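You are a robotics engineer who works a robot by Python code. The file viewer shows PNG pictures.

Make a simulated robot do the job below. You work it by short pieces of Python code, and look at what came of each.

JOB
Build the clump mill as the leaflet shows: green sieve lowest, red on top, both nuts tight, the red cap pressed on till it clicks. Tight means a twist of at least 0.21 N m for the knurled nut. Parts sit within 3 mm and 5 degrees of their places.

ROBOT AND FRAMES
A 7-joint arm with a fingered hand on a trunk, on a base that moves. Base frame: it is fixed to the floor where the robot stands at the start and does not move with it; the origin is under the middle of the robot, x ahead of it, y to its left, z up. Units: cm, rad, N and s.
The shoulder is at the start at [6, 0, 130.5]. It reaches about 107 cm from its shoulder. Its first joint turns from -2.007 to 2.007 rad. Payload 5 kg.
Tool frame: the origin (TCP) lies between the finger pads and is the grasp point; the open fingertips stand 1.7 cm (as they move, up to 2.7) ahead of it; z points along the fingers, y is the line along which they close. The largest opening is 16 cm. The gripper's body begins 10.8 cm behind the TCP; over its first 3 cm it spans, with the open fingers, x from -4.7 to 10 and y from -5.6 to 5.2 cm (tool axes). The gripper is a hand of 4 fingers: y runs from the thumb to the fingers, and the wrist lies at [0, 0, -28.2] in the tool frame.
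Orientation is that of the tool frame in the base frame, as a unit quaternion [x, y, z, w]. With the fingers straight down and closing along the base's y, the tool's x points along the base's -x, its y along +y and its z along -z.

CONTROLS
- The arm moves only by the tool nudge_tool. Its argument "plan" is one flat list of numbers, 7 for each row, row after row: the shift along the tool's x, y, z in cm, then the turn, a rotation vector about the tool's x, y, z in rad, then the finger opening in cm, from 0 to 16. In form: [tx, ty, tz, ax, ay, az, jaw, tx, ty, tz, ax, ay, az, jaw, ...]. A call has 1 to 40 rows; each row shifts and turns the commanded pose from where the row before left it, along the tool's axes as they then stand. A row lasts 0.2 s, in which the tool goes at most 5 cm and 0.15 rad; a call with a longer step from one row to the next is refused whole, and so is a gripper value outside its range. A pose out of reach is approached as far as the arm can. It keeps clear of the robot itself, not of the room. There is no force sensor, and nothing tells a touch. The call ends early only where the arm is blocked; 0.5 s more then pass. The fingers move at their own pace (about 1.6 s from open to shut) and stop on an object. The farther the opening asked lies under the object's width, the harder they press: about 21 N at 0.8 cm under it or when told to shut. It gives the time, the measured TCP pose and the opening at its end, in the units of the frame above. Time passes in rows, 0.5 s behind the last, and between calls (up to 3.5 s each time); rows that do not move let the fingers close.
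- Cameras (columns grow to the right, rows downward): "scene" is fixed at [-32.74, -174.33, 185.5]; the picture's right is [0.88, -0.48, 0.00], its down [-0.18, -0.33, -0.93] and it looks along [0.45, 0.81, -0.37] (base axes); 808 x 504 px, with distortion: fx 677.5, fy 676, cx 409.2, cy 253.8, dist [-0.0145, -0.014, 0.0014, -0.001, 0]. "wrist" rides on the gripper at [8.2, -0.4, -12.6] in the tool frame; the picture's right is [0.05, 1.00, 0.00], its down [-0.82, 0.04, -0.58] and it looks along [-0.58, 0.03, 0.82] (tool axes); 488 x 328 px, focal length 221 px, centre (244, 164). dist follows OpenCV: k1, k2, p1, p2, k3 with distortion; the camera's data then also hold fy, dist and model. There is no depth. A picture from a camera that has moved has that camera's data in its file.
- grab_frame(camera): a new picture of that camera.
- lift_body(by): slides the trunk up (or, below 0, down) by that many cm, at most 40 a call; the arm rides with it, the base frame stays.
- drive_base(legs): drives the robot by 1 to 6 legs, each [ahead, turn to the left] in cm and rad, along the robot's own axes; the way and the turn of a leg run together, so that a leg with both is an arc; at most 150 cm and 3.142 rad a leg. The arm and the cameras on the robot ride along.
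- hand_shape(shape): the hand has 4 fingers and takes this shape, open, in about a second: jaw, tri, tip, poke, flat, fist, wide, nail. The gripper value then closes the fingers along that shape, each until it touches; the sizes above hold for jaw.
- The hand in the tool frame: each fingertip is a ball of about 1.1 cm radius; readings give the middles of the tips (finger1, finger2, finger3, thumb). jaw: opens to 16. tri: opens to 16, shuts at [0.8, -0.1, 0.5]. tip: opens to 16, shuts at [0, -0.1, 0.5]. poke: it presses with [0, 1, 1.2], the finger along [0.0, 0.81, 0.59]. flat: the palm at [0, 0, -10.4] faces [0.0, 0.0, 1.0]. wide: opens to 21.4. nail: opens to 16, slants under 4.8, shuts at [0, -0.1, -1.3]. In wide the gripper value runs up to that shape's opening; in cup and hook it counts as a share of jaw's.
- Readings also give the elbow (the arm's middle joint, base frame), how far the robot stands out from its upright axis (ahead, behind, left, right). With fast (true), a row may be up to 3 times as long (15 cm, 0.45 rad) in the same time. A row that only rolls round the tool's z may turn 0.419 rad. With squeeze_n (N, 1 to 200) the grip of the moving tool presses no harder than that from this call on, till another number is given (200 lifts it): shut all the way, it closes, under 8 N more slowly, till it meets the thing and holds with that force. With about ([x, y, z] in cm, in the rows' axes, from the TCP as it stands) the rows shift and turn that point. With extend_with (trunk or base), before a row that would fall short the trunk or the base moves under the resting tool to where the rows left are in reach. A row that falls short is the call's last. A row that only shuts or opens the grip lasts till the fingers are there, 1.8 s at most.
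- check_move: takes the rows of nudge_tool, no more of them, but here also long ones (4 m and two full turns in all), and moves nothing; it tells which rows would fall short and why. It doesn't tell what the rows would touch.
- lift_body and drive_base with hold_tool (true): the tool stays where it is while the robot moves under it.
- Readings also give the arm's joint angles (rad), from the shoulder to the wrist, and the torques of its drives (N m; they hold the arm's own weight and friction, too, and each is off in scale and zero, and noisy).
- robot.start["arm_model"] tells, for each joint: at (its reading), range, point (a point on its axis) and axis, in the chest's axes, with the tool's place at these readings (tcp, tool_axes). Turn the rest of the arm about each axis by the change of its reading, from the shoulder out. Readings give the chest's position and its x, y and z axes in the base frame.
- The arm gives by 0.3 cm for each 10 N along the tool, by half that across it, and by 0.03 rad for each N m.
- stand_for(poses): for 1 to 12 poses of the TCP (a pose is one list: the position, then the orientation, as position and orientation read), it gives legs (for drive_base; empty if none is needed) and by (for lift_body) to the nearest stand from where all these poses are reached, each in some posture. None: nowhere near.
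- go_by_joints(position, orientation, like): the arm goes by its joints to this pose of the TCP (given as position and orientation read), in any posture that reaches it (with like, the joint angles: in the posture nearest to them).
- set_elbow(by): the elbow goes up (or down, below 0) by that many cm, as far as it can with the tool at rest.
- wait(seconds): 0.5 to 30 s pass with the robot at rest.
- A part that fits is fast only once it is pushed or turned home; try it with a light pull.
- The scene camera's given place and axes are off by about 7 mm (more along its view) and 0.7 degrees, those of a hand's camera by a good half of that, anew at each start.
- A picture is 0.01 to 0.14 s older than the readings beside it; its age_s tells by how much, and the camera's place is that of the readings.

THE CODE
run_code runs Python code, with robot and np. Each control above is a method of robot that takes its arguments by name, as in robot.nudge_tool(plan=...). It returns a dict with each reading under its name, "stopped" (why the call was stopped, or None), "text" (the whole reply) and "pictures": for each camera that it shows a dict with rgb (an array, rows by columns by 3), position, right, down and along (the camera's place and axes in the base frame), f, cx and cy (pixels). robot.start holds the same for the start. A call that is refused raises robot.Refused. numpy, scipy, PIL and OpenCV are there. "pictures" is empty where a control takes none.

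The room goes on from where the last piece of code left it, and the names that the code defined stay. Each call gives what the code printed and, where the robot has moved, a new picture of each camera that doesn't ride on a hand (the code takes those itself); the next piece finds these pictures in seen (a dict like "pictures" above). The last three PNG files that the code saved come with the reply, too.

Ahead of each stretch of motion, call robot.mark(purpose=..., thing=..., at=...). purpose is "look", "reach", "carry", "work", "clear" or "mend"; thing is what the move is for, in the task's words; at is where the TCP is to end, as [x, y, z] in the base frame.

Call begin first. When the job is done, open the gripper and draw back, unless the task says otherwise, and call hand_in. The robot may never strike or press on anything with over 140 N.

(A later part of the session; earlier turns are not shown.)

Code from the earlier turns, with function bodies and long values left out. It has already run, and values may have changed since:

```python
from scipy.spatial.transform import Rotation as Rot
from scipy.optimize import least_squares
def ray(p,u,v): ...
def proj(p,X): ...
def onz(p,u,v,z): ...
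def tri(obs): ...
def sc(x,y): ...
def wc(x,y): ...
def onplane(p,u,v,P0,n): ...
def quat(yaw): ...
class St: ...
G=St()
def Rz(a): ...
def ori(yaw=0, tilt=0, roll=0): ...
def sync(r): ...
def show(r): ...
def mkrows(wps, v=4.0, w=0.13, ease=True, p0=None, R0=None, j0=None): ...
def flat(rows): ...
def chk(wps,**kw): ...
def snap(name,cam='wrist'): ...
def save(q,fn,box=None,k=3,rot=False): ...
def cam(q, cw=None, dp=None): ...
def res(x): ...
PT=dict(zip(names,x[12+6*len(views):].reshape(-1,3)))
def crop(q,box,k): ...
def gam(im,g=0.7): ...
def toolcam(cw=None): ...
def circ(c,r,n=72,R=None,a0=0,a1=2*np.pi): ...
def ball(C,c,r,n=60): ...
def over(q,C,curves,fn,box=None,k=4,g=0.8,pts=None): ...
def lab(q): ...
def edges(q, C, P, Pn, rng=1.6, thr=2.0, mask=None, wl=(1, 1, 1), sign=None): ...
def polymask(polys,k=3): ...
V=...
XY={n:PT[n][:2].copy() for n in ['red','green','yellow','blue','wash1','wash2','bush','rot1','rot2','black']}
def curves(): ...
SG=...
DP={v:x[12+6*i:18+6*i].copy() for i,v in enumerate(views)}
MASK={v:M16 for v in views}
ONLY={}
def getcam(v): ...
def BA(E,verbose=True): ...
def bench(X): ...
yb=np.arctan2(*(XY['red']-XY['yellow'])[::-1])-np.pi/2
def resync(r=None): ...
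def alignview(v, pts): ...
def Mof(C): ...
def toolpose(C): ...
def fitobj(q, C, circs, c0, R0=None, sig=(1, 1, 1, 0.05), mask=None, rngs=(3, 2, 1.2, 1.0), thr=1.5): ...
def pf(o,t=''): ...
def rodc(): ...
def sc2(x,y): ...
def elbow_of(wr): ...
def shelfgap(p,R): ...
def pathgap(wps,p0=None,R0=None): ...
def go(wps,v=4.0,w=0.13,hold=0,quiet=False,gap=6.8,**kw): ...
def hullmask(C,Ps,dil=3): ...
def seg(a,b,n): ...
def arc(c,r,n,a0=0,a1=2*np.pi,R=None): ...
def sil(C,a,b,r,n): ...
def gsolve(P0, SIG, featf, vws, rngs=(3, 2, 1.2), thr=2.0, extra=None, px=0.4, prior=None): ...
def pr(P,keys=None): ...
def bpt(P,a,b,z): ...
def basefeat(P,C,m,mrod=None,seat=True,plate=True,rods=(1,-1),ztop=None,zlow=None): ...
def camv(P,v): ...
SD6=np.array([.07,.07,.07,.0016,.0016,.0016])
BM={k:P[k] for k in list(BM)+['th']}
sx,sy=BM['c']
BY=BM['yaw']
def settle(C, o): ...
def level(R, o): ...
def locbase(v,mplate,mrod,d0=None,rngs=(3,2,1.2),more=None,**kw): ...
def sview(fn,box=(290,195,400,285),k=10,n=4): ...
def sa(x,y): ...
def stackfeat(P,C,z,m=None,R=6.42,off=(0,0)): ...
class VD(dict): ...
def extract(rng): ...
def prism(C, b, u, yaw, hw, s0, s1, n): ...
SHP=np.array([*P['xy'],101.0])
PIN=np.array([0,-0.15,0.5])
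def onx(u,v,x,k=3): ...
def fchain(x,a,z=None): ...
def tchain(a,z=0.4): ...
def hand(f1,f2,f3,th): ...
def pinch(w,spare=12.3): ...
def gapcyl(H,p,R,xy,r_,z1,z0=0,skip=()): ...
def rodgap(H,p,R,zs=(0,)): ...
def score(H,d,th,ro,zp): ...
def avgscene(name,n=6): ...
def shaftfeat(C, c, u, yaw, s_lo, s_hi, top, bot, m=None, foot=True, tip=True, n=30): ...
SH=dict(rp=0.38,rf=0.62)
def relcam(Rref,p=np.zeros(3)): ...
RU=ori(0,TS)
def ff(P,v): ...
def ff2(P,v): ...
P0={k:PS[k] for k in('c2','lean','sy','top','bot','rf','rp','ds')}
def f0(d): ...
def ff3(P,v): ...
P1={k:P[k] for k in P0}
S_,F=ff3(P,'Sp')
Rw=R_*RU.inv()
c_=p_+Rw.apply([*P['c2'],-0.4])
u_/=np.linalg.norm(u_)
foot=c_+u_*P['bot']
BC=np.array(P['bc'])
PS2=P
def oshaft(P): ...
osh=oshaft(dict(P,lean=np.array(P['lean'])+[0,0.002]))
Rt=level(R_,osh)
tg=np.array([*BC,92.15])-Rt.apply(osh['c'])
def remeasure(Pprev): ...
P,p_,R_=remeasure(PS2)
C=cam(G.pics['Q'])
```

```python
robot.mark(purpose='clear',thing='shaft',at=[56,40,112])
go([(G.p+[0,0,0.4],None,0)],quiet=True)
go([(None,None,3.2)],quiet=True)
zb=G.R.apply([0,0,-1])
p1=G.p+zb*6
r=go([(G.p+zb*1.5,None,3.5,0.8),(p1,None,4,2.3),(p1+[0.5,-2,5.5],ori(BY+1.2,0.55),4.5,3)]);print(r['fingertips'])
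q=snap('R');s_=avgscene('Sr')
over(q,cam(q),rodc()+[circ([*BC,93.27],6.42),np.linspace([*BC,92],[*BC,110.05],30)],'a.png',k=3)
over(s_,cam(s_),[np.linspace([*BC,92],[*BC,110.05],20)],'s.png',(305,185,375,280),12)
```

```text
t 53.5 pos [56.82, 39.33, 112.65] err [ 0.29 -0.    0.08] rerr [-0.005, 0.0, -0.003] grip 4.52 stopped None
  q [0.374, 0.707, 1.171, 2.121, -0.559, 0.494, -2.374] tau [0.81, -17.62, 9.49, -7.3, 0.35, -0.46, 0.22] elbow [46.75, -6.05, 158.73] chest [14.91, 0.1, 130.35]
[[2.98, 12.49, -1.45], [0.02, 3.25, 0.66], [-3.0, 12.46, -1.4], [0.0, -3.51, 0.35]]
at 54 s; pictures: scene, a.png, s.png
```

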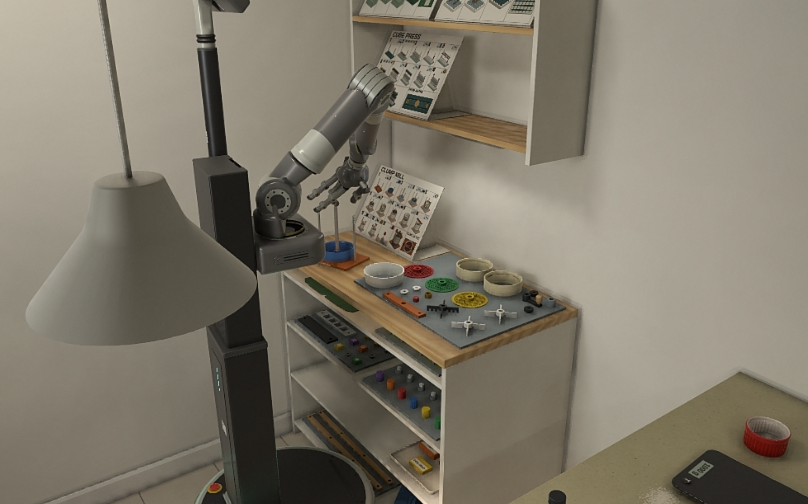

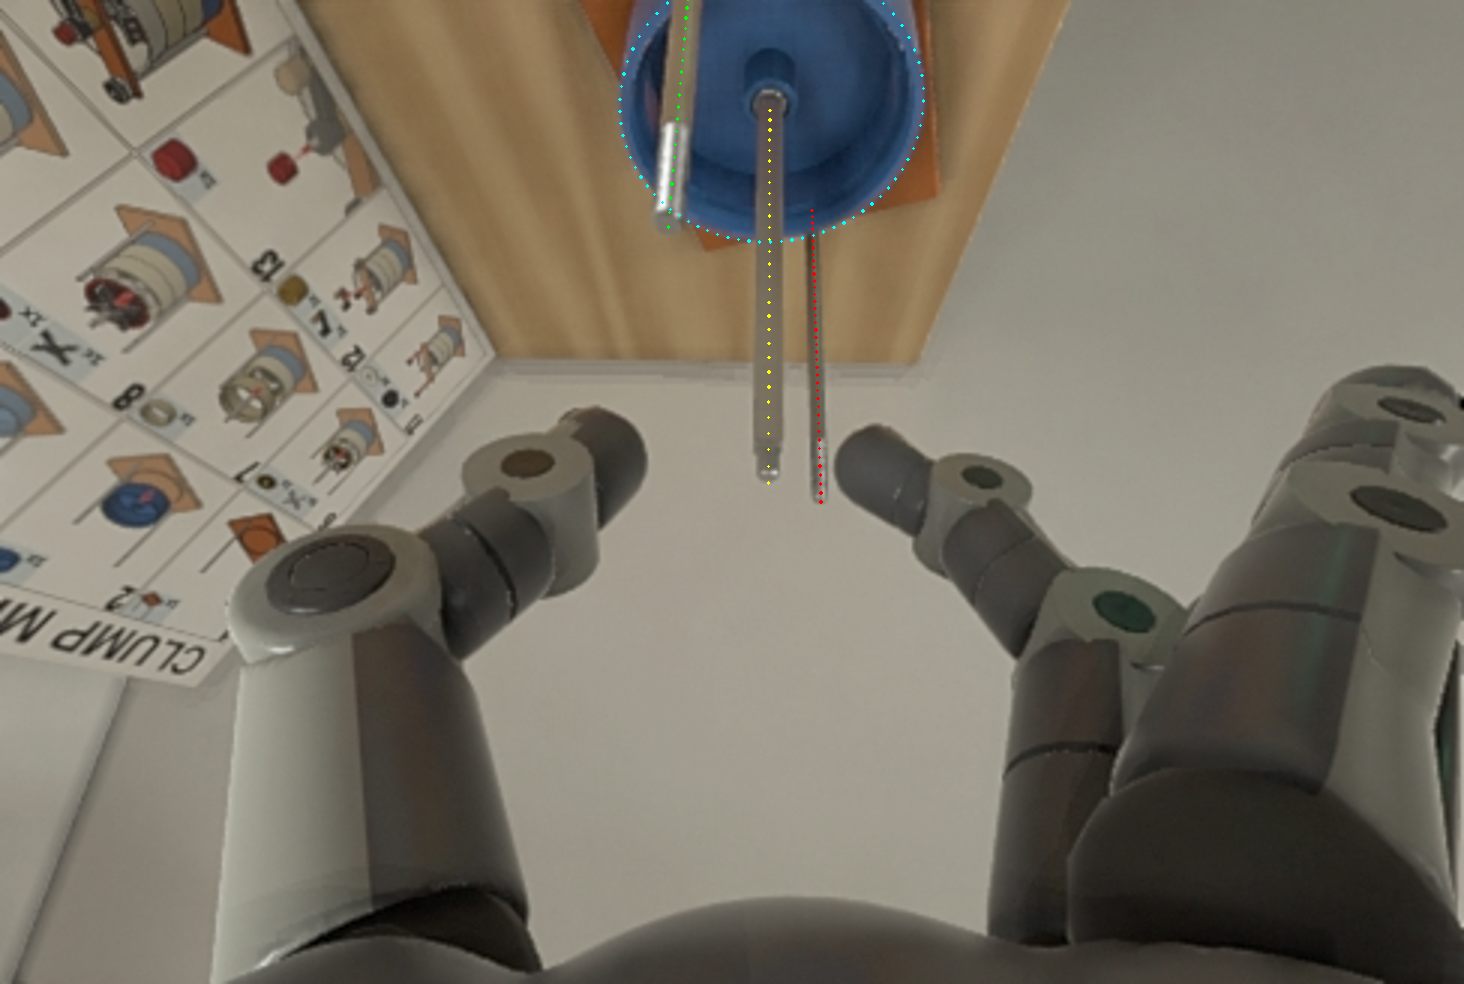

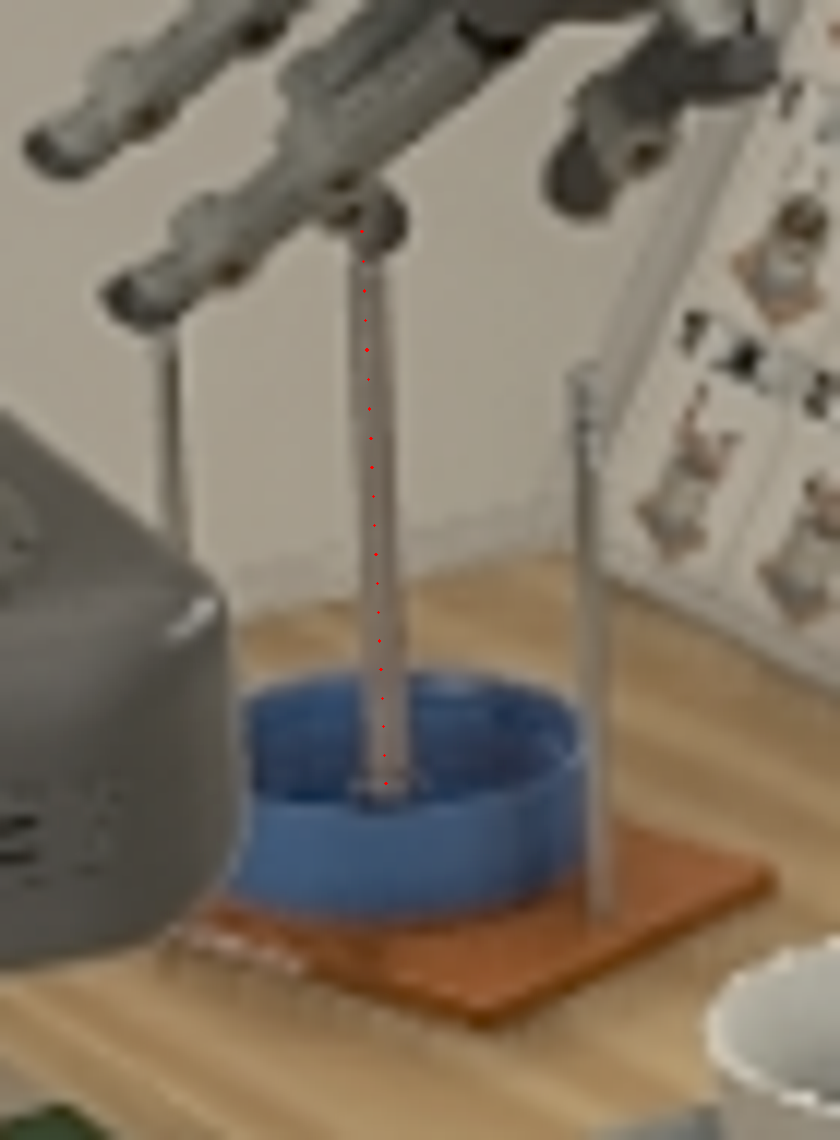

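```python
SH.update(rp=0.37,rf=0.68)
ST=dict(c=np.array(BC),lean=np.zeros(2),sy=BY+1.27,top=109.9)
def shaftw(P,C,z0,z1=None,m=None,tip=True,n=24):
    c=np.array([*P['c'],100.]);u=np.array([*P['lean'],1.]);u/=np.linalg.norm(u)
    F=shaftfeat(C,c,u,P['sy'],z0-100,(P['top']-1.4 if z1 is None else z1)-100,P['top']-100,0,m=m,foot=False,tip=tip,n=n)
    if tip: F.append((*arc(c+u*(P['top']-100),0.31,10),None,m))
    return F
def bowlhull(C,ztop=93.3,dil=1,R=6.45): return hullmask(C,[np.concatenate([circ([*BC,z],R) for z in(89.3,ztop)])],dil)
def shafthull(C,dil=1): return hullmask(C,[np.concatenate([circ([*ST['c'],z],0.75) for z in(92,110)])],dil)
def ff(P,v):
    if v=='R':
        C=camv(P,v);return C,basefeat(BM,C,mR,{1:mR,-1:None},seat=False,zlow=94)+[(*arc([*BC,93.27],6.42,70),None,mR2)]+shaftw(P,C,93)
    S=cam(G.pics[v],G.cs+np.r_[0,0,0,P['ds'],0])
    return S,shaftw(P,S,96.5,107,tip=False)+[(a,b,None,None) for a,b in sil(S,bpt(BM,0,-BM['hs'],96),bpt(BM,0,-BM['hs'],104),0.39,18)]+[(a,b,None,None) for a,b in sil(S,bpt(BM,0,BM['hs'],100),bpt(BM,0,BM['hs'],105),0.39,12)]
C=cam(q);mR=bowlhull(C)|shafthull(C);mR2=shafthull(C)
P=gsolve(dict(ST,dR=np.zeros(6),ds=[-0.0003,-0.0002]),dict(c=0.15,lean=0.01,sy=0.1,top=0.2,dR=SD6*1.3,ds=0.001),ff,['R','Sr'],rngs=(3,2,1.2));pr(P);print(P['_sd'])
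ST={k:P[k] for k in ST};ZS=ST['top']
C,F=ff(P,'R');over(q,C,[f[0] for f in F],'a.png',(190,0,330,180),7,pts=P['_pts']['R'])
G.p,G.R=toolpose(C)
def tipsw(H,p,R,nm):
    S,Nn=H;X=np.array(p)+R.apply(S[:,:3]);i=np.where(Nn==nm)[0];j=i[np.argmin(X[i,2]-S[i,3])];return bench(X[j]-[0,0,S[j,3]]).round(2)
for th,ro in[(0.7,0.05),(0.78,0.06),(0.85,0.06)]:
    R=ori(yb+1.92,th,ro);p=np.array([*XY['green'],90.2])-R.apply(PIN)
    print(th,ro,[(nm,tipsw(pinch(2.8,12.4),p,R,nm)) for nm in('f1','f2','th','cam')],tipsw(pinch(2.8,11.4),p,R,'f1'))
    for d in(0.1,0.15,0.2,0.25,0.3): print('   ',d,score(pinch(3.6,12.4),d,th,ro,93.6)[1],score(pinch(2.8,11.4),d,th,ro,93.6)[1])
```

```text
n 321 rms 0.25 {'c': [55.213, 44.775], 'lean': [0.002, 0.004], 'sy': 1.725, 'top': 109.94, 'dR': [-0.0195, 0.1225, -0.0045, 0.0016, -0.0008, 0.0004], 'ds': [-0.0003, -0.0002]}
{'c': array([0.02, 0.06]), 'lean': array([0.  , 0.01]), 'sy': 0.03546410475893185, 'top': 0.047614532960004334, 'dR': array([0.01, 0.03, 0.02, 0.  , 0.  , 0.  ]), 'ds': array([0., 0.])}
0.7 0.05 [('f1', array([ 66.26, -12.44,  89.25])), ('f2', array([74.44, -5.65, 89.15])), ('th', array([79.18, -4.06, 89.05])), ('cam', array([ 83.09, -18.28,  92.92]))] [ 67.   -11.64  88.6 ]
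    0.1 [(0.3, 'f3'), (1.7, 'th')] [(-0.1, 'f3'), (1.8, 'th')]
    0.15 [(0.7, 'f3'), (1.3, 'th')] [(0.3, 'f3'), (1.4, 'th')]
    0.2 [(1.1, 'f3'), (1.0, 'th')] [(0.6, 'f3'), (1.1, 'th')]
    0.25 [(1.5, 'f3'), (0.6, 'th')] [(1.0, 'f3'), (0.8, 'th')]
    0.3 [(1.9, 'f3'), (0.3, 'th')] [(1.4, 'f3'), (0.5, 'th')]
0.78 0.06 [('f1', array([ 66.23, -12.4 ,  89.09])), ('f2', array([74.44, -5.65, 89.18])), ('th', array([79.18, -4.07, 89.02])), ('cam', array([ 83.16, -18.56,  91.71]))] [ 66.95 -11.56  88.48]
    0.1 [(0.6, 'f3'), (1.9, 'th')] [(0.2, 'f3'), (2.0, 'th')]
    0.15 [(1.0, 'f3'), (1.6, 'th')] [(0.5, 'f3'), (1.7, 'th')]
    0.2 [(1.4, 'f3'), (1.2, 'th')] [(0.9, 'f3'), (1.3, 'th')]
    0.25 [(1.8, 'f3'), (0.8, 'th')] [(1.3, 'f3'), (1.0, 'th')]
    0.3 [(2.2, 'f3'), (0.5, 'th')] [(1.6, 'f3'), (0.6, 'th')]
0.85 0.06 [('f1', array([ 66.19, -12.35,  88.85])), ('f2', array([74.43, -5.64, 89.19])), ('th', array([79.18, -4.07, 89.02])), ('cam', array([ 83.16, -18.74,  90.65]))] [ 66.9  -11.47  88.28]
    0.1 [(0.9, 'f3'), (2.1, 'th')] [(0.4, 'f3'), (2.2, 'th')]
    0.15 [(1.3, 'f3'), (1.7, 'th')] [(0.8, 'f3'), (1.9, 'th')]
    0.2 [(1.7, 'f3'), (1.4, 'th')] [(1.1, 'f3'), (1.5, 'th')]
    0.25 [(2.1, 'f3'), (1.0, 'th')] [(1.4, 'f3'), (1.2, 'th')]
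    0.3 [(2.5, 'f3'), (0.7, 'th')] [(1.8, 'f3'), (0.8, 'th')]
at 54 s; pictures: a.png
```

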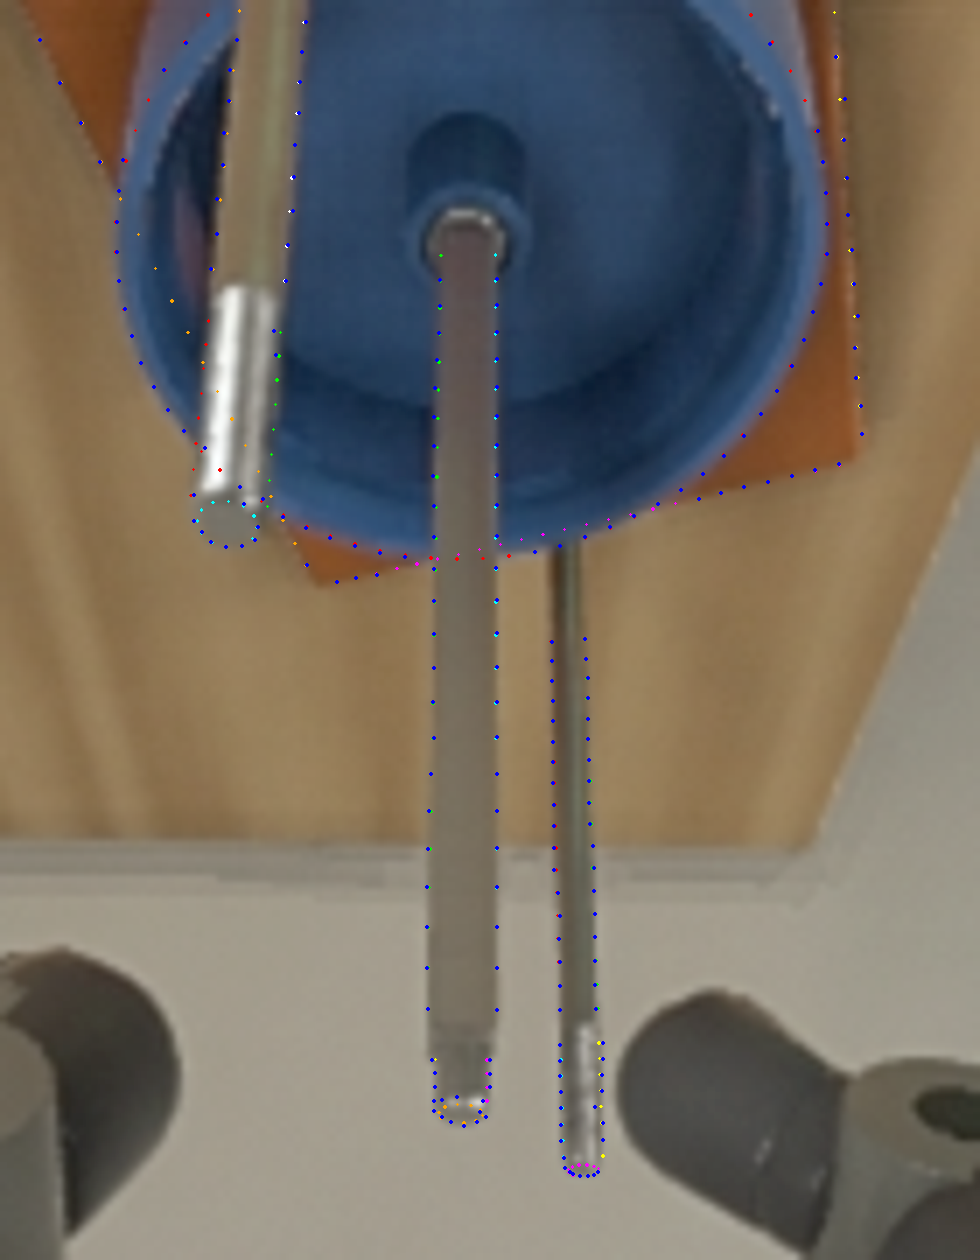

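```python
TH,RO=0.7,0.042
Rg=ori(yb+1.42,TH,RO);hub=np.array([*XY['green'],90.15]);tg=hub-Rg.apply(PIN)
robot.mark(purpose='reach',thing='green sieve',at=tg.tolist())
wps=[([61,28,112],None,None),([72,11,102],Rg,4.2),(tg+[0,0,3.0],None,None,3)]
chk(wps+[(tg,None,None)])
r=go(wps);print(r['fingertips'])
q=snap('T');over(q,cam(q),curves(),'a.png',k=4)
```

```text
would fall short: row 5, 6, 7 (row 5: joint 7 at its end (1 is at the shoulder); short by 1.0 cm and 0.0 rad; another posture of the arm reaches the last pose; with extend_with the robot looks for a place from which the rows are in reach)
fingertips at the last pose, as now bent (base frame): [[64.1, 1.3, 90.3], [73.4, 4.7, 90.2], [64.5, 5.9, 94.1], [80.2, 4.4, 90.1]]
t 57.5 pos [74.97, 6.39, 96.55] err [-1.75  1.97  3.01] rerr [0.003, -0.004, -0.007] grip 4.23 stopped None
  q [1.11, 1.773, 1.454, 1.716, -1.532, 1.314, -3.005] tau [0.87, -25.14, 15.37, 2.77, 1.12, 0.02, 0.2] elbow [41.41, -31.97, 122.17] chest [14.9, 0.07, 130.35]
[[2.98, 12.49, -1.45], [-0.04, 3.2, 0.58], [-3.0, 12.46, -1.4], [-0.04, -3.44, 0.38]]
at 58 s; pictures: scene, a.png
```

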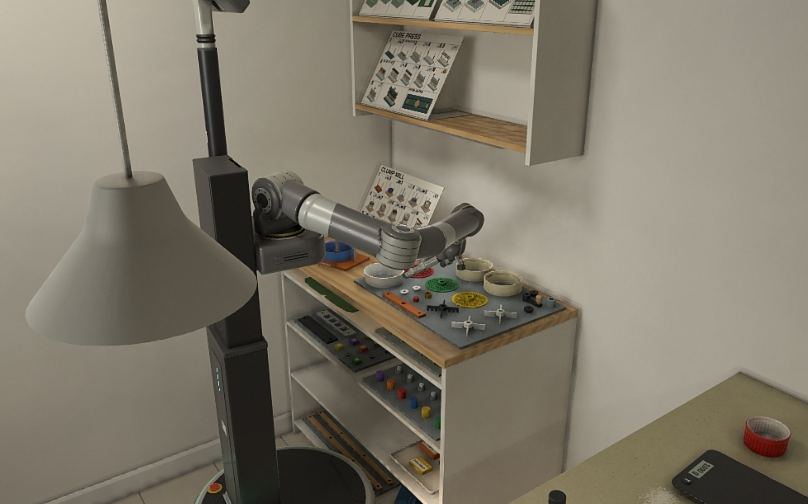

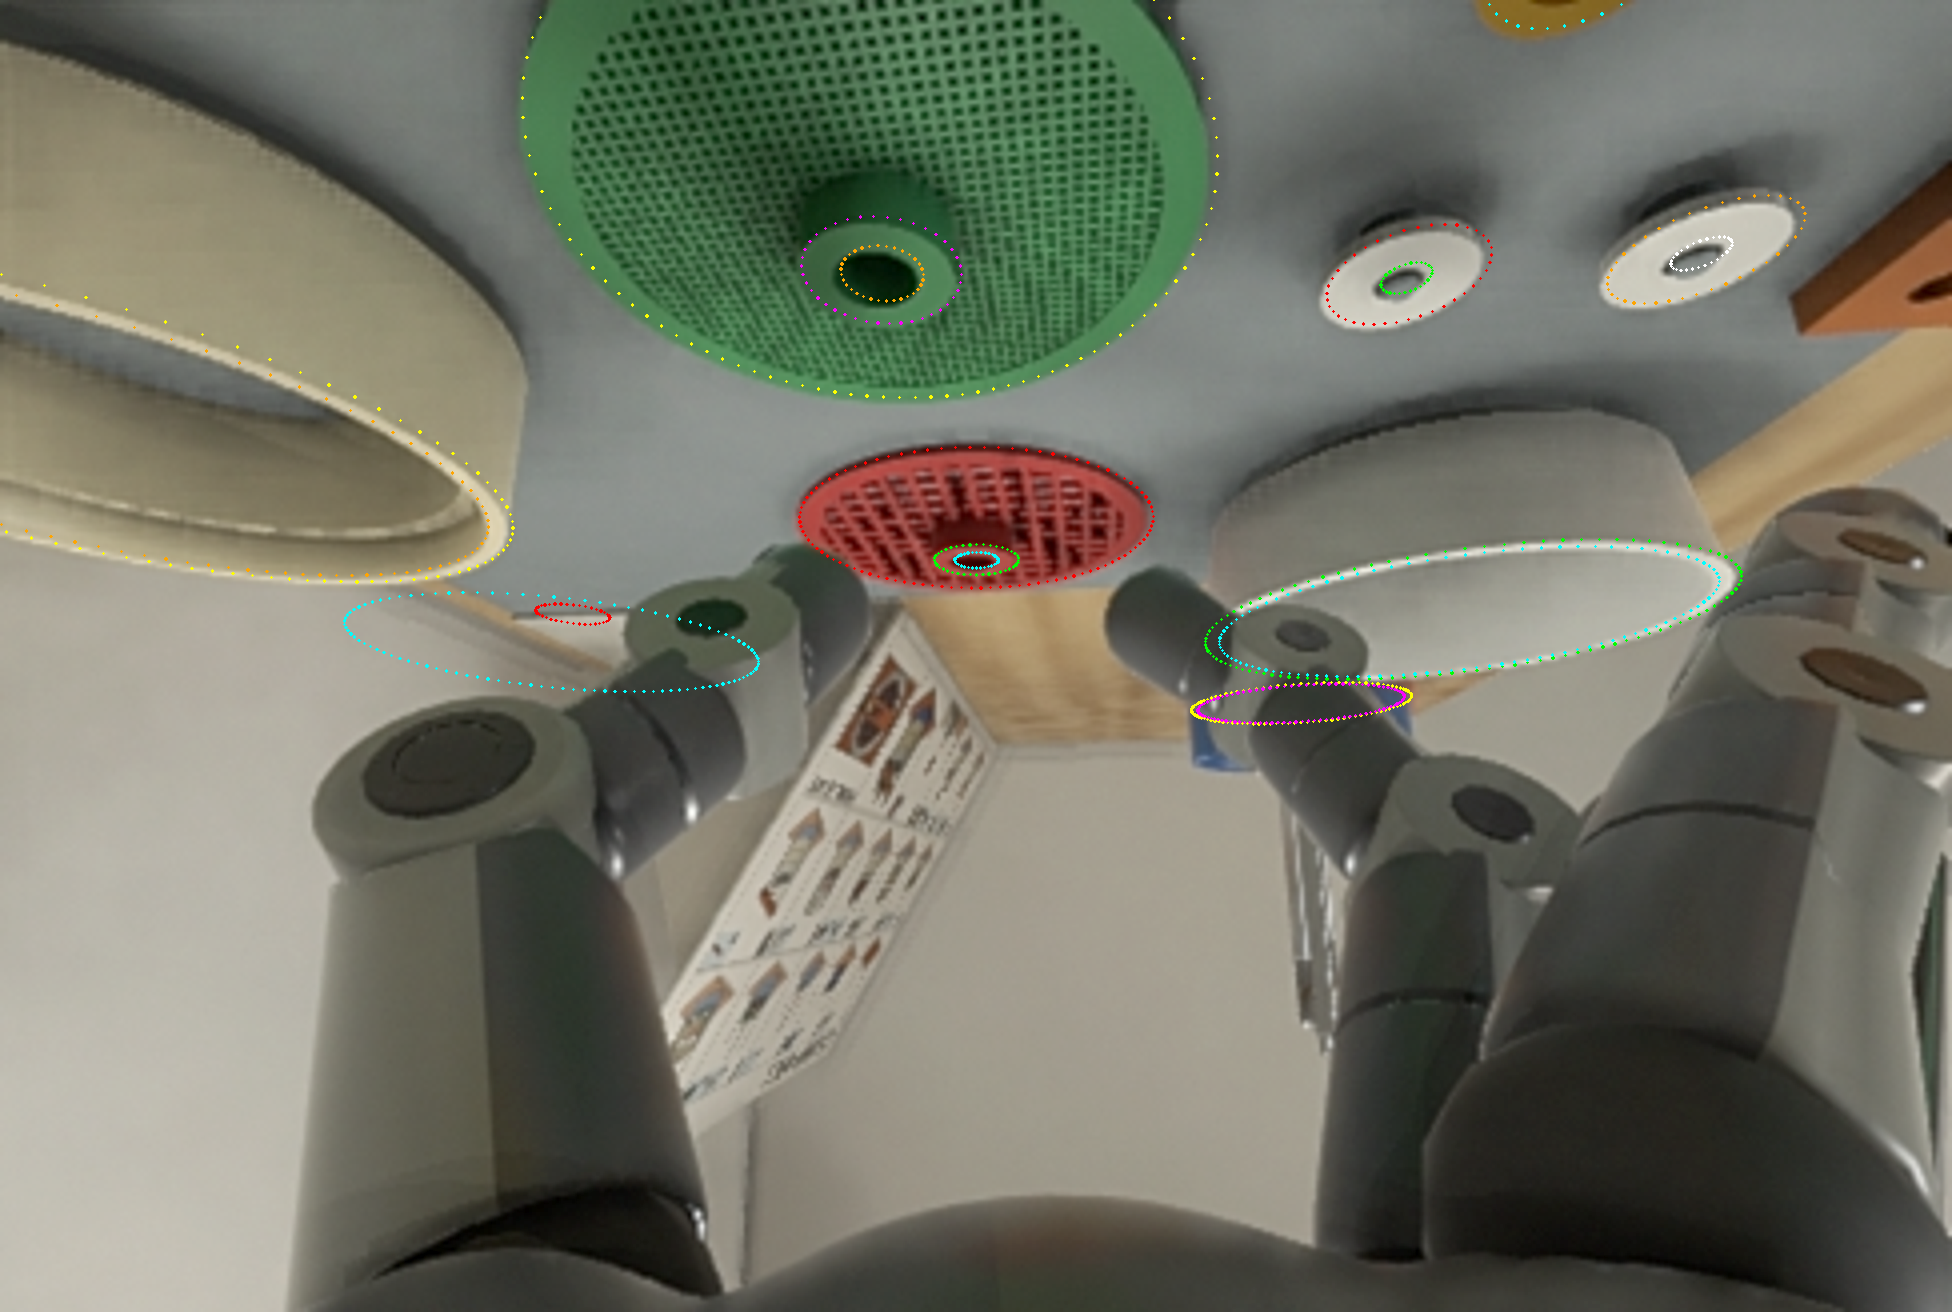

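```python
def reach_ok(wps,**kw):
    rows,p,R,j=mkrows(wps,v=30,w=0.6,**kw)
    t=robot.check_move(plan=flat(rows))['text'];return t.startswith('every row is in reach'),t
_go2=go
def go(wps,v=4.0,w=0.13,check=None,**kw):
    rows,p,R,j=mkrows(wps,v,w)
    big=np.linalg.norm(p-G.p)>6 or (R*G.R.inv()).magnitude()>0.2
    if big if check is None else check:
        ok,t=reach_ok(wps);assert ok,t
    r=_go2(wps,v,w,**kw)
    if np.linalg.norm(np.array(r['position'])-G.p)>1.5: print('OFF TARGET',r['text']);sync(r);raise RuntimeError('off target')
    return r
# use this picture for the fit, too
DP['T']=np.zeros(6);MASK['T']=polymask([[(285,1312),(310,800),(480,690),(620,610),(790,535),(875,600),(810,760),(630,880),(740,1312)],[(1310,1312),(1360,880),(1100,630),(1160,560),(1370,630),(1600,760),(1750,510),(1860,480),(1952,500),(1952,1312)]],4);ONLY['T']={'green','red','ring1','wash1','wash2','hop'}
for rng in(2.2,1.2): BA(extract(rng),rng==1.2)
G.p,G.R=toolpose(getcam('T'))
Rg=ori(yb+0.2,TH,RO);hub=np.array([*XY['green'],V['sv_z']+1.02]);tg=hub-Rg.apply(PIN)
def matgaps(H,p,R,skip=()):
    obst=dict(hop=(XY['hop'],7.02,93.15),ring1=(XY['ring1'],6.42,93.0),ring2=(XY['ring2'],6.42,93.0),red=(XY['red'],5.86,89.15),redhub=(XY['red'],1.41,90.2),yellow=(XY['yellow'],5.86,89.15),yellowhub=(XY['yellow'],1.41,90.2),wash1=(XY['wash1'],1.4,89.9),wash2=(XY['wash2'],1.4,89.9),bush=(XY['bush'],1.2,90.3),cap=(PT['cap'][:2],1.0,90.1),black=(XY['black'],5.2,90.85),rot1=(XY['rot1'],5.2,90.85),rot2=(XY['rot2'],5.2,90.85),nut1=(PT['nut1'][:2],1.5,90.1),nut2=(PT['nut2'][:2],1.5,90.1),crank=(PT['crank'][:2],1.3,91),knob=(PT['knob'][:2],1.1,92.8),holder=(SHP[:2],1.35,90.9),mat=(np.array([75,0]),80,88.7))
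    g={k:gapcyl(H,p,R,*v) for k,v in obst.items() if k not in skip and k not in GONE}
    return {k:v for k,v in g.items() if v[0]<2}
GONE=set()
for dy in(0.15,0.2,0.25):
    R=ori(yb+dy,TH,RO);print(dy,matgaps(pinch(3.5,12.45),hub-R.apply(PIN),R),matgaps(pinch(2.8,11.4),hub-R.apply(PIN),R))
wps=[(tg+[0,0,7],Rg,None),(tg+[0,0,2.5],None,None,2.3)]
print(reach_ok(wps+[(tg,None,None)]))
```

```text
rms 0.5185208121433313 cw [-0.1084, -0.202, -0.7109, 0.0024, -0.0001, -0.0007] sd [0.0523, 0.0564, 0.0635, 0.0009, 0.0009, 0.0009]
{'sv_z': 89.16, 'sv_R': 5.86, 'hub_z': 90.22, 'hub_R': 1.41, 'hub_r': 0.74, 'bowl_z': 92.81, 'R': 6.42, 'Ri': 5.95, 'ring_z': 93.02, 'bh_z': 91.44, 'bh_R': 1.2, 'hop_z': 93.15, 'hop_R': 7.02, 'hop_Ri': 6.58, 'wa_z': 89.94, 'wa_R': 1.37, 'wa_r': 0.43, 'bu_z': 90.32, 'bu_R': 1.2, 'bu_r': 0.72, 'seat_z': 90.0, 'seat_R': 6.39, 'seat_r': 6.0, 'ro_z': 90.87, 'ro_R': 1.3}
{'red': [75.12, 19.02], 'green': [76.85, 4.81], 'yellow': [78.75, -9.57], 'blue': [89.33, 21.06], 'wash1': [62.24, 4.64], 'wash2': [67.2, 5.29], 'bush': [68.06, -1.14], 'rot1': [67.76, -25.64], 'rot2': [80.62, -23.95], 'black': [66.82, -12.4], 'ring1': [91.21, 6.69], 'ring2': [93.08, -7.68], 'hop': [60.91, 17.08], 'seat': [55.15, 44.85]}
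{'barC': [57.86, -3.0, 89.75], 'barL': [56.8, 5.66, 89.64], 'barR': [59.0, -11.51, 89.76], 'bc1': [53.11, 33.11, 89.32], 'bc2': [44.62, 50.77, 89.04], 'bc3': [57.0, 56.75, 89.25], 'bc4': [65.58, 38.88, 89.05], 'cap': [63.03, -1.8, 89.96], 'corner': [52.72, -36.71, 87.45], 'cornerL': [39.22, 68.03, 87.84], 'crank': [95.05, -18.21, 90.9], 'knob': [95.48, -23.83, 92.38], 'matc': [59.91, -33.83, 88.34], 'nut1': [90.55, -25.41, 90.04], 'nut2': [99.19, -16.84, 90.08], 'rodLb': [51.43, 52.53, 89.71], 'rodLt': [51.44, 52.55, 107.27], 'rodRb': [58.88, 37.09, 89.4], 'rodRt': [58.87, 37.12, 107.27]}
{'W0': [0.119, 0.031, 0.041, 0.001, 0.001, 0.0], 'A': [-0.05, 0.051, 0.02, 0.0, 0.001, 0.001], 'B': [-0.002, -0.102, -0.06, -0.0, 0.0, -0.001], 'C': [0.076, 0.094, 0.01, 0.0, -0.0, 0.001], 'D': [-0.033, -0.047, 0.071, -0.001, 0.001, -0.001], 'L1': [0.015, 0.029, 0.018, 0.0, -0.001, 0.001], 'E': [0.005, -0.044, -0.113, 0.001, -0.001, -0.001], 'K': [-0.001, 0.013, -0.002, 0.0, -0.002, -0.0], 'T': [-0.075, -0.029, -0.028, 0.0, 0.001, -0.0]}
0.15 {'hop': (1.0, 'f1'), 'red': (-0.0, 'f1'), 'mat': (0.3, 'th')} {'hop': (1.4, 'f1'), 'red': (-0.7, 'f1'), 'mat': (-0.2, 'f1')}
0.2 {'hop': (0.6, 'f1'), 'red': (0.2, 'f1'), 'mat': (0.3, 'th')} {'hop': (1.2, 'f1'), 'red': (-0.4, 'f1'), 'mat': (-0.2, 'f1')}
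0.25 {'hop': (0.1, 'f1'), 'red': (0.6, 'f1'), 'mat': (0.3, 'th')} {'hop': (1.0, 'f1'), 'red': (0.1, 'f1'), 'mat': (-0.2, 'f1')}
(True, 'every row is in reach\nfingertips at the last pose, as now bent (base frame): [[69.6, 15.7, 90.2], [76.0, 8.1, 90.2], [74.0, 17.0, 94.0], [78.0, 1.8, 90.1]]')
at 58 s; pictures: scene
```

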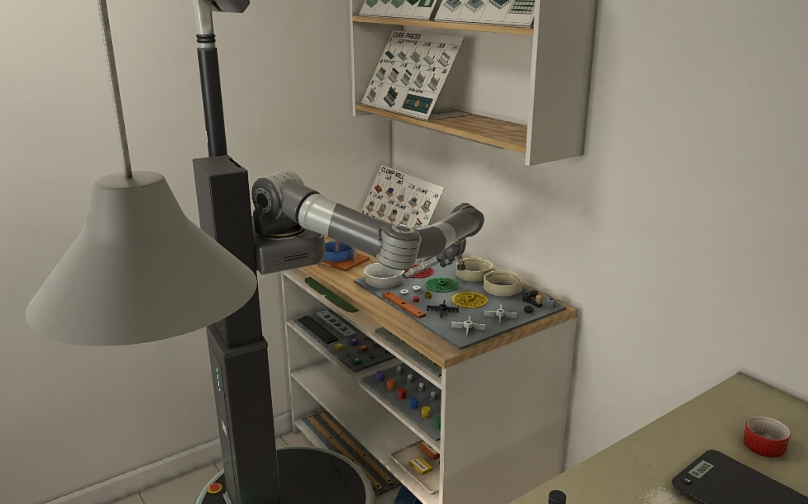

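```python
Rg=ori(yb+0.22,TH,RO);tg=hub-Rg.apply(PIN)
robot.mark(purpose='mend',thing='green sieve',at=tg.tolist())
r=go([(tg+[0,0,7],Rg,None),(tg+[0.3,0,2.5],None,3.8,2.3)]);print(r['fingertips'])
q=snap('U');over(q,cam(q),curves(),'a.png',k=4)
```

```text
t 60.4 pos [77.07, 4.67, 93.04] err [ 0.27 -0.15 -0.03] rerr [-0.004, -0.004, -0.001] grip 3.87 stopped None
  q [1.265, 1.934, 1.309, 2.199, -2.782, 1.196, -1.122] tau [0.35, -18.1, 13.81, 6.07, -0.76, -0.99, 0.21] elbow [35.37, -32.93, 116.18] chest [14.89, 0.05, 130.55]
[[3.08, 12.59, -1.5], [0.02, 2.92, 0.59], [-3.03, 11.97, -1.0], [0.02, -3.14, 0.32]]
at 60 s; pictures: scene, a.png
```

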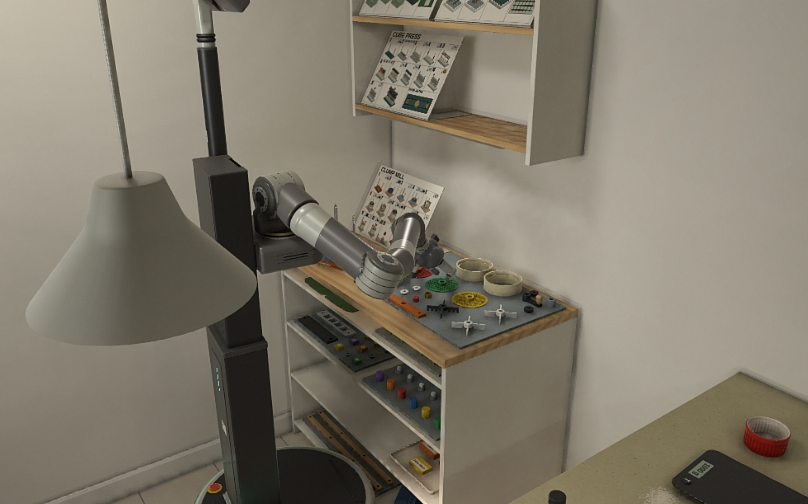

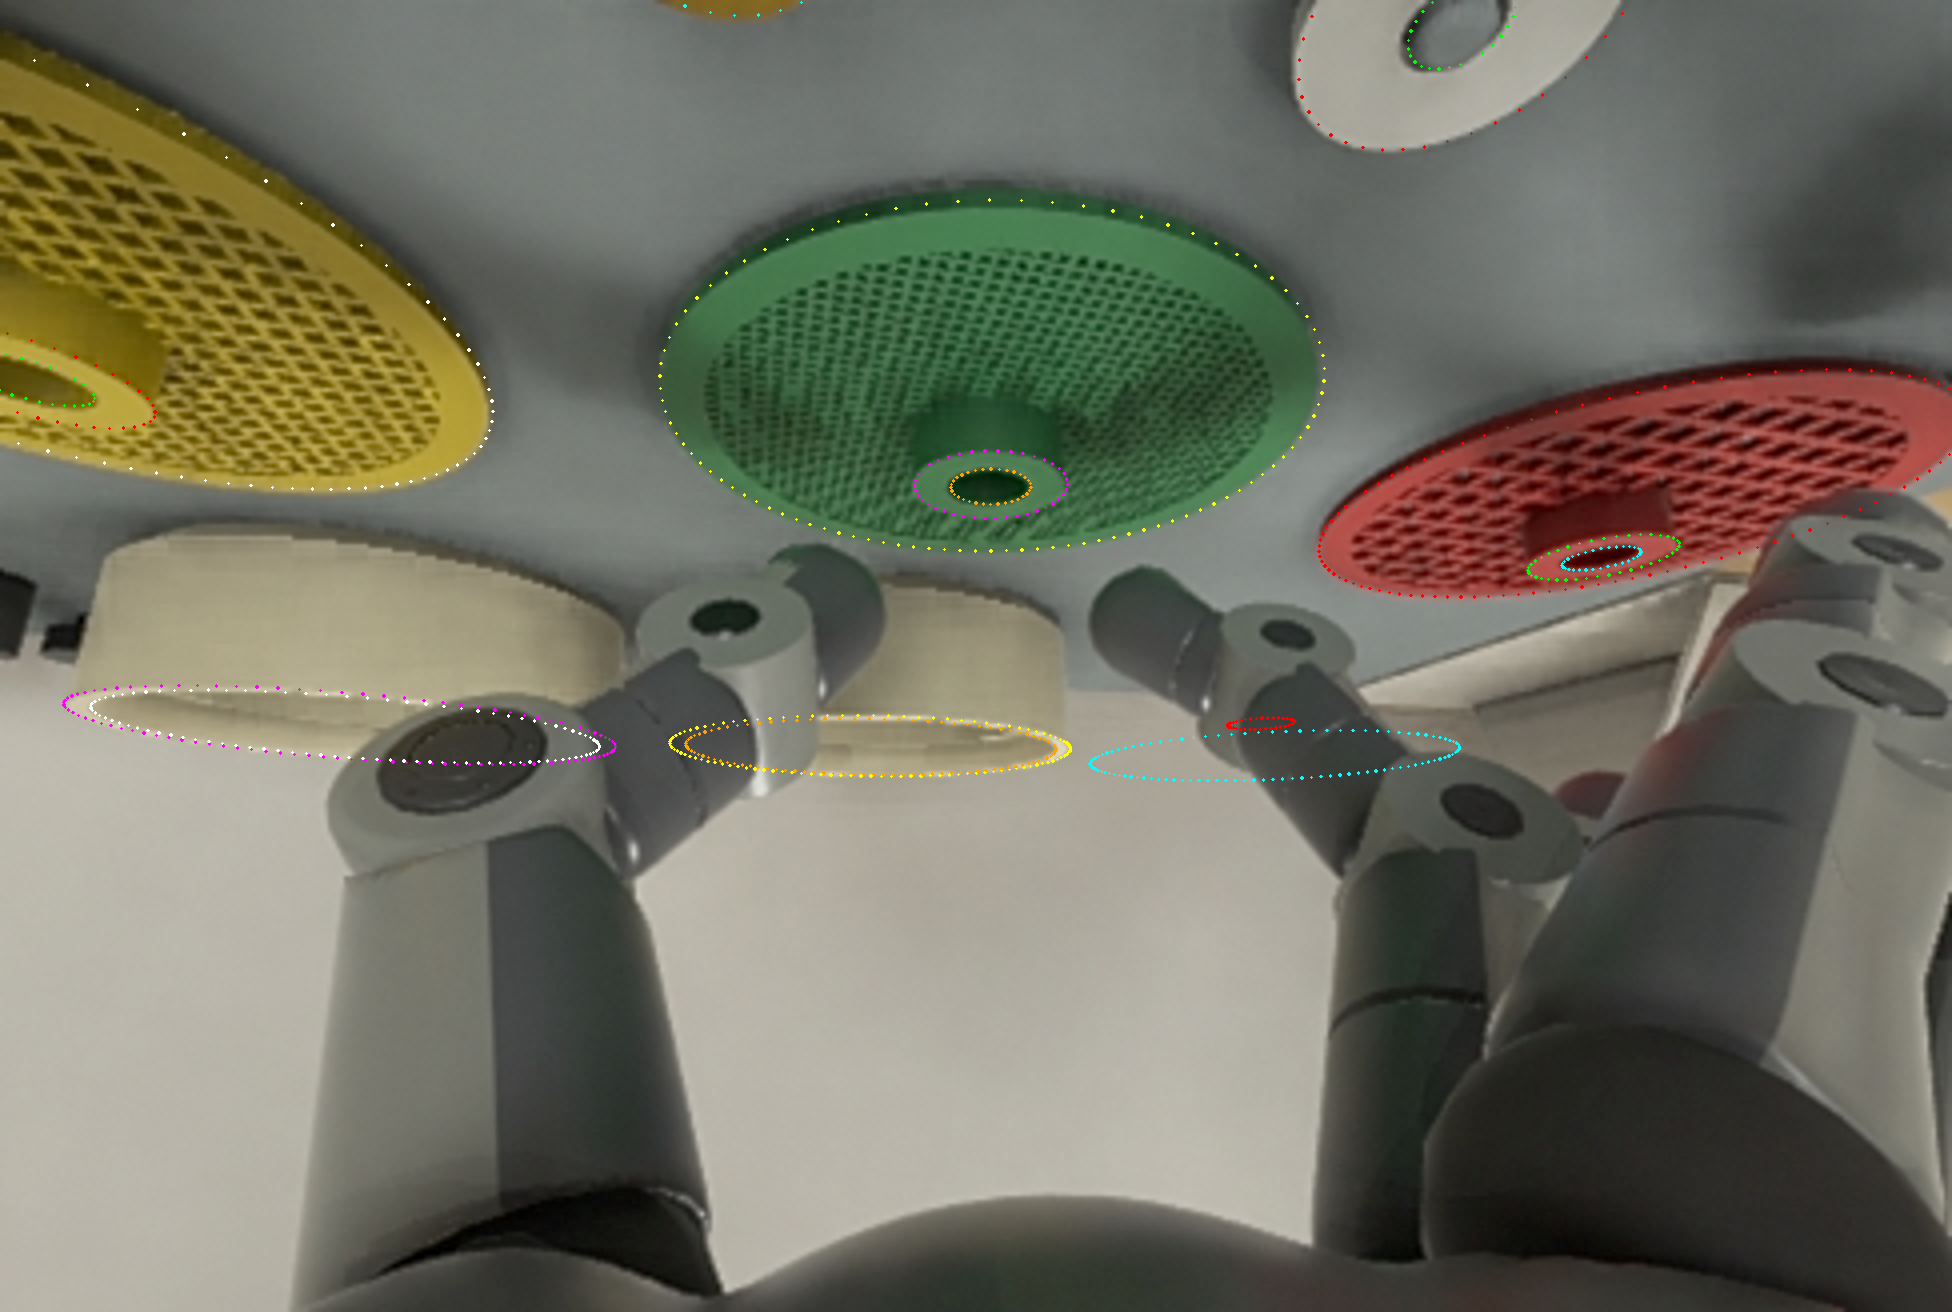

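```python
AM=robot.start['arm_model'];AX=np.array(AM['axis']);AX/=np.linalg.norm(AX,axis=1)[:,None];AP=np.array(AM['point']);Q0=np.array(AM['at']);QR=np.array(AM['range'])
def FK(qq):
    R=np.eye(3);t=np.zeros(3);pts=[];axs=[]
    for i in range(7):
        pts.append(R@AP[i]+t);axs.append(R@AX[i])
        Ri=Rot.from_rotvec(AX[i]*(qq[i]-Q0[i])).as_matrix();t=t+R@(AP[i]-Ri@AP[i]);R=R@Ri
    ch=np.array([14.9,0.08,G.last['chest position'][2]]);Rc=Rz(0.0046).as_matrix()
    return ch+Rc@(R@np.array(AM['tcp'])+t),Rot.from_matrix(Rc@R@np.array(AM['tool_axes']).T),ch+np.array(pts)@Rc.T,np.array(axs)@Rc.T
print(FK(G.last['joint angles'])[0],G.last['position'])
def elbow_sw(wr,sw):
    sh=np.array([20.9,0.1,G.last['chest position'][2]]);d=wr-sh;L=np.linalg.norm(d);u=d/L
    a=(38.9**2-39.5**2+L*L)/(2*L);h=np.sqrt(max(38.9**2-a*a,0));up=np.array([0,0,1.])-u*u[2];up/=np.linalg.norm(up);rt=np.cross(u,up)
    return sh+a*u+h*(up*np.cos(sw)+rt*np.sin(sw))
def IK(p,R,sw,q0):
    el=elbow_sw(np.array(p)+R.apply([0,0,-28.2]),sw)
    def f(qq):
        p_,R_,pts,_=FK(qq);return np.concatenate([p_-p,(R_*R.inv()).as_rotvec()*30,(pts[3]-el)*0.3])
    qq=least_squares(f,q0).x
    qq[4:]=(qq[4:]+np.pi)%(2*np.pi)-np.pi
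    if qq[5]<0: qq[4]+=np.pi;qq[5]*=-1;qq[6]+=np.pi
    qq[4:]=(qq[4:]+np.pi)%(2*np.pi)-np.pi
    return qq
Rb=ori(BY+0.33,TH,RO)
for nm,p,R in[('green',tg,Rg),('green up',tg+[0,0,20],Rg),('mid',np.array([58,28,113]),ori(0.6,TH,RO)),('base hi',np.array([sx,sy,113]),Rb),('base lo',np.array([sx,sy,94]),Rb)]:
    print(nm)
    for sw in(-0.6,-0.3,0,0.3,0.6,0.9,1.2,1.5,1.8): print('   ',sw,IK(p,R,sw,np.array([sw*.8,0.7,sw,2,-1,0.8,-2])),elbow_sw(p+R.apply([0,0,-28.2]),sw))
```

```text
[77.05  4.86 93.14] [77.07, 4.67, 93.04]
green
    -0.6 [-0.55  1.08 -0.62  2.18  2.81  1.11  2.6 ] [ 52.46  16.79 146.01]
    -0.3 [-0.27  0.96 -0.33  2.18  2.79  0.92  2.26] [ 53.76   7.88 149.85]
    0 [0.06 0.91 0.   2.18 2.86 0.76 1.87] [ 53.82  -1.82 151.18]
    0.3 [0.39 0.96 0.33 2.18 3.04 0.65 1.4 ] [ 52.63 -11.45 149.85]
    0.6 [ 0.67  1.08  0.62  2.18 -2.95  0.61  0.88] [ 50.3  -20.15 146.01]
    0.9 [ 0.89  1.26  0.84  2.18 -2.65  0.67  0.4 ] [ 47.03 -27.14 139.97]
    1.2 [ 1.05  1.47  1.01  2.18 -2.42  0.79  0.02] [ 43.11 -31.79 132.3 ]
    1.5 [ 1.18  1.71  1.14  2.18 -2.79  0.96 -0.77] [ 38.9  -33.69 123.66]
    1.8 [ 1.28  1.96  1.25  2.18 -2.82  1.15 -1.1 ] [ 34.77 -32.67 114.84]
green up
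    -0.6 [-0.9   0.69 -1.1   2.3   1.72  0.97  2.48] [ 39.69  18.25 159.37]
    -0.3 [-0.59  0.47 -0.72  2.3   2.15  0.67  2.74] [ 38.98   9.12 163.79]
    0 [0.06 0.36 0.   2.3  2.21 0.39 2.38] [ 38.33  -0.92 165.31]
    0.3 [0.71 0.47 0.72 2.3  2.94 0.18 1.39] [ 37.81 -10.96 163.79]
    0.6 [ 1.02  0.69  1.1   2.3  -2.14  0.31  0.11] [ 37.45 -20.11 159.37]
    0.9 [ 1.16  0.94  1.31  2.31 -2.15  0.59 -0.48] [ 37.3  -27.56 152.45]
    1.2 [ 1.22  1.22  1.46  2.31 -2.2   0.88 -0.75] [ 37.36 -32.63 143.63]
    1.5 [ 1.23  1.49  1.58  2.31 -2.33  1.18 -0.99] [ 37.63 -34.88 133.72]
    1.8 [ 1.21  1.77  1.7   2.31 -2.5   1.48 -1.23] [ 38.08 -34.1  123.59]
mid
    -0.6 [-1.97  0.6  -1.45  2.6   1.96  0.71  2.7 ] [ 15.83  22.04 162.27]
    -0.3 [-1.82  0.31 -1.24  2.6   2.51  0.45  2.61] [ 21.18  13.77 166.97]
    0 [-0.63  0.11  0.    2.6  -3.08  0.31  1.73] [ 27.45   4.99 168.58]
    0.3 [ 0.55  0.31  1.24  2.6  -2.31  0.44  0.89] [ 34.09  -3.51 166.97]
    0.6 [ 0.69  0.6   1.45  2.6  -2.33  0.7   0.2 ] [ 40.5  -10.99 162.27]
    0.9 [ 0.73  0.89  1.55  2.6  -2.33  0.99 -0.11] [ 46.12 -16.76 154.9 ]
    1.2 [ 0.72  1.18  1.62  2.6  -2.42  1.3  -0.37] [ 50.43 -20.31 145.53]
    1.5 [ 0.7   1.47  1.69  2.6  -2.58  1.62 -0.64] [ 53.06 -21.33 134.99]
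    1.8 [ 0.65  1.76  1.77  2.6  -2.8   1.95 -0.94] [ 53.76 -19.73 124.22]
base hi
    -0.6 [-1.99  0.65 -1.19  2.32  1.91  0.53  3.  ] [ 14.07  23.95 160.51]
    -0.3 [-1.7   0.41 -0.82  2.32  2.45  0.27  2.72] [ 21.33  18.31 164.92]
    0 [-0.96  0.29  0.    2.32 -2.6   0.22  1.32] [ 29.5   12.4  166.44]
    0.3 [-0.21  0.41  0.82  2.32 -2.21  0.45  0.44] [ 37.86   6.74 164.92]
    0.6 [ 0.08  0.65  1.19  2.32 -2.19  0.73  0.11] [ 45.65   1.86 160.51]
    0.9 [ 0.19  0.92  1.39  2.32 -2.28  1.03 -0.14] [ 52.18  -1.83 153.59]
    1.2 [ 0.23  1.19  1.52  2.32 -2.42  1.33 -0.38] [ 56.87  -3.99 144.79]
    1.5 [ 0.22  1.47  1.64  2.32 -2.62  1.63 -0.64] [ 59.29  -4.42 134.89]
    1.8 [ 0.19  1.74  1.76  2.32 -2.87  1.93 -0.94] [ 59.24  -3.09 124.77]
base lo
    -0.6 [-1.61  1.   -0.68  2.24  2.61  0.77  2.33] [ 21.9   34.39 148.9 ]
    -0.3 [-1.32  0.86 -0.37  2.24 -3.06  0.7   2.27] [ 30.16  30.53 152.94]
    0 [-0.96  0.81 -0.    2.24 -2.81  0.71  1.8 ] [ 38.55  25.33 154.33]
    0.3 [-0.6   0.86  0.37  2.24 -2.57  0.79  1.39] [ 46.32  19.23 152.94]
    0.6 [-0.3   1.    0.68  2.24 -2.4   0.92  1.06] [ 52.77  12.79 148.9 ]
    0.9 [-0.09  1.19  0.9   2.24 -2.28  1.09  0.81] [ 57.33   6.58 142.57]
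    1.2 [ 0.07  1.42  1.07  2.24 -2.22  1.27  0.6 ] [ 59.58   1.15 134.52]
    1.5 [ 0.18  1.67  1.2   2.24 -3.02  1.44 -0.42] [ 59.34  -3.01 125.46]
    1.8 [ 0.27  1.92  1.31  2.24  3.14  1.61 -0.73] [ 56.62  -5.53 116.2 ]
at 60 s; pictures: none, as the robot has not moved
```

```python
def IK(p,R,sw,q0):
    el=elbow_sw(np.array(p)+R.apply([0,0,-28.2]),sw)
    def f(qq):
        p_,R_,pts,_=FK(qq);return np.concatenate([p_-p,(R_*R.inv()).as_rotvec()*30,(pts[3]-el)*0.3])
    qq=least_squares(f,q0).x
    qq[4:]=(qq[4:]+np.pi)%(2*np.pi)-np.pi
    return qq
def both(p,R,sw):
    out={}
    for s5 in(-2.5,-1,1,2.5):
        for s6 in(-0.8,0.8):
            if (s6>0) in out: continue
            qq=IK(p,R,sw,np.array([sw*.8-np.arctan2(p[1],p[0]-21),0.9,sw,2,s5,s6,0]));out.setdefault(qq[5]>0,qq)
        if len(out)==2: break
    return out
for nm,p,R in[('green',tg,Rg),('green up',tg+[0,0,20],Rg),('mid',np.array([58,28,113]),ori(0.6,TH,RO)),('base hi',np.array([sx,sy,113]),Rb),('base lo',np.array([sx,sy,94]),Rb)]:
    print(nm)
    for sw in(-0.3,0,0.3,0.6,0.9,1.2,1.5,1.8):
        o=both(p,R,sw);print('   ',sw,o[True][:4],'pos',o[True][4:],'neg',o[False][4:])
```

```text
green
    -0.3 [-0.27  0.96 -0.33  2.18] pos [2.3  0.93 1.77] neg [-0.35 -0.92 -0.88]
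    0 [0.06 0.91 0.   2.18] pos [2.46 0.76 1.47] neg [-0.28 -0.76 -1.27]
    0.3 [0.39 0.96 0.33 2.18] pos [2.71 0.65 1.07] neg [-0.1  -0.65 -1.74]
    0.6 [0.67 1.08 0.62 2.18] pos [3.02 0.61 0.57] neg [ 0.19 -0.61 -2.26]
    0.9 [0.89 1.26 0.84 2.18] pos [-2.99  0.67  0.05] neg [ 0.49 -0.67 -2.74]
    1.2 [1.05 1.47 1.01 2.18] pos [-2.84  0.79 -0.39] neg [ 0.72 -0.79 -3.12]
Traceback (most recent call last):
  File "code49", line 20, in <module>
    o=both(p,R,sw);print('   ',sw,o[True][:4],'pos',o[True][4:],'neg',o[False][4:])
                                                                      ~^^^^^^^
KeyError: False
at 60 s; pictures: none, as the robot has not moved
```

```python
pb=np.array([*BC,93.6])-Rb.apply(PIN)
full=[(tg,None,None),(tg+[0,0,6],None,None),([68,16,108],ori(0.45,TH,RO),None),([58,32,114],ori(0.65,TH,RO),None),(pb+[0,0,20],Rb,None),(pb,None,None),(pb+[0,0,20],None,None),([60,20,112],ori(0.5,TH,RO),None),([*XY['rot1'],100],ori(yb,TH,RO),None),([*XY['rot1'],90.5],None,None)]
rows,_,_,_=mkrows(full,v=8,w=0.3);print(len(rows),robot.check_move(plan=flat(rows))['text'])
def sievecirc(name):
    sg=SG[(name,'sv_R')]
    return [(-1.06,5.86,None),(0,1.41,None),(0,0.74,(1,0,0))]
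def handmask(tips,C=None,dil=2):
    T=toolcam();t=np.array(tips);Ps=[]
    for c,r_ in[fchain(3,t[0,1],t[0,2]),fchain(0,t[1,1],t[1,2]),fchain(-3,t[2,1],t[2,2]),tchain(-t[3,1],t[3,2])]:
        for i in range(3):
            Ps.append(np.concatenate([c[j]+(r_[j]*np.array([1.1 if j==3 else 1.2,1,1]))*U3 for j in(i,i+1)]))
    m=hullmask(T,Ps,dil);m[296:]=True;return m
U3=np.array([[np.cos(a)*np.cos(b),np.sin(a)*np.cos(b),np.sin(b)] for a in np.linspace(0,6.28,12) for b in np.linspace(-1.57,1.57,7)])
q=G.pics['U'];m=handmask(q['tips']);C=cam(q)
o=fitobj(q,C,sievecirc('green'),[*XY['green'],90.22],mask=m,sig=(0.3,0.3,0.3,0.005));pf(o)
qq=dict(q,rgb=(q['rgb']*(1-0.4*m[...,None])).astype(np.uint8));over(qq,C,o['curves'],'a.png',k=3,pts=o['pts'])
```

```text
28 would fall short: row 19, 20, 21, 22, 23, 24, 25, 26, 27, 28 (row 19: joint 4 at its end (1 is at the shoulder); short by 3.3 cm and 0.035 rad; another posture of the arm reaches the last pose; with extend_with the robot looks for a place from which the rows are in reach)
fingertips at the last pose, as now bent (base frame): [[63.2, -13.5, 90.2], [68.0, -22.6, 90.1], [68.1, -13.6, 93.7], [68.7, -28.6, 90.1]]
 c [76.992, 4.807, 90.198] axis [-0.0, 0.001, 1.0] n 155 rms 0.27 sd [0.013, 0.007, 0.009, 0.001, 0.001]
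at 60 s; pictures: scene, a.png
```

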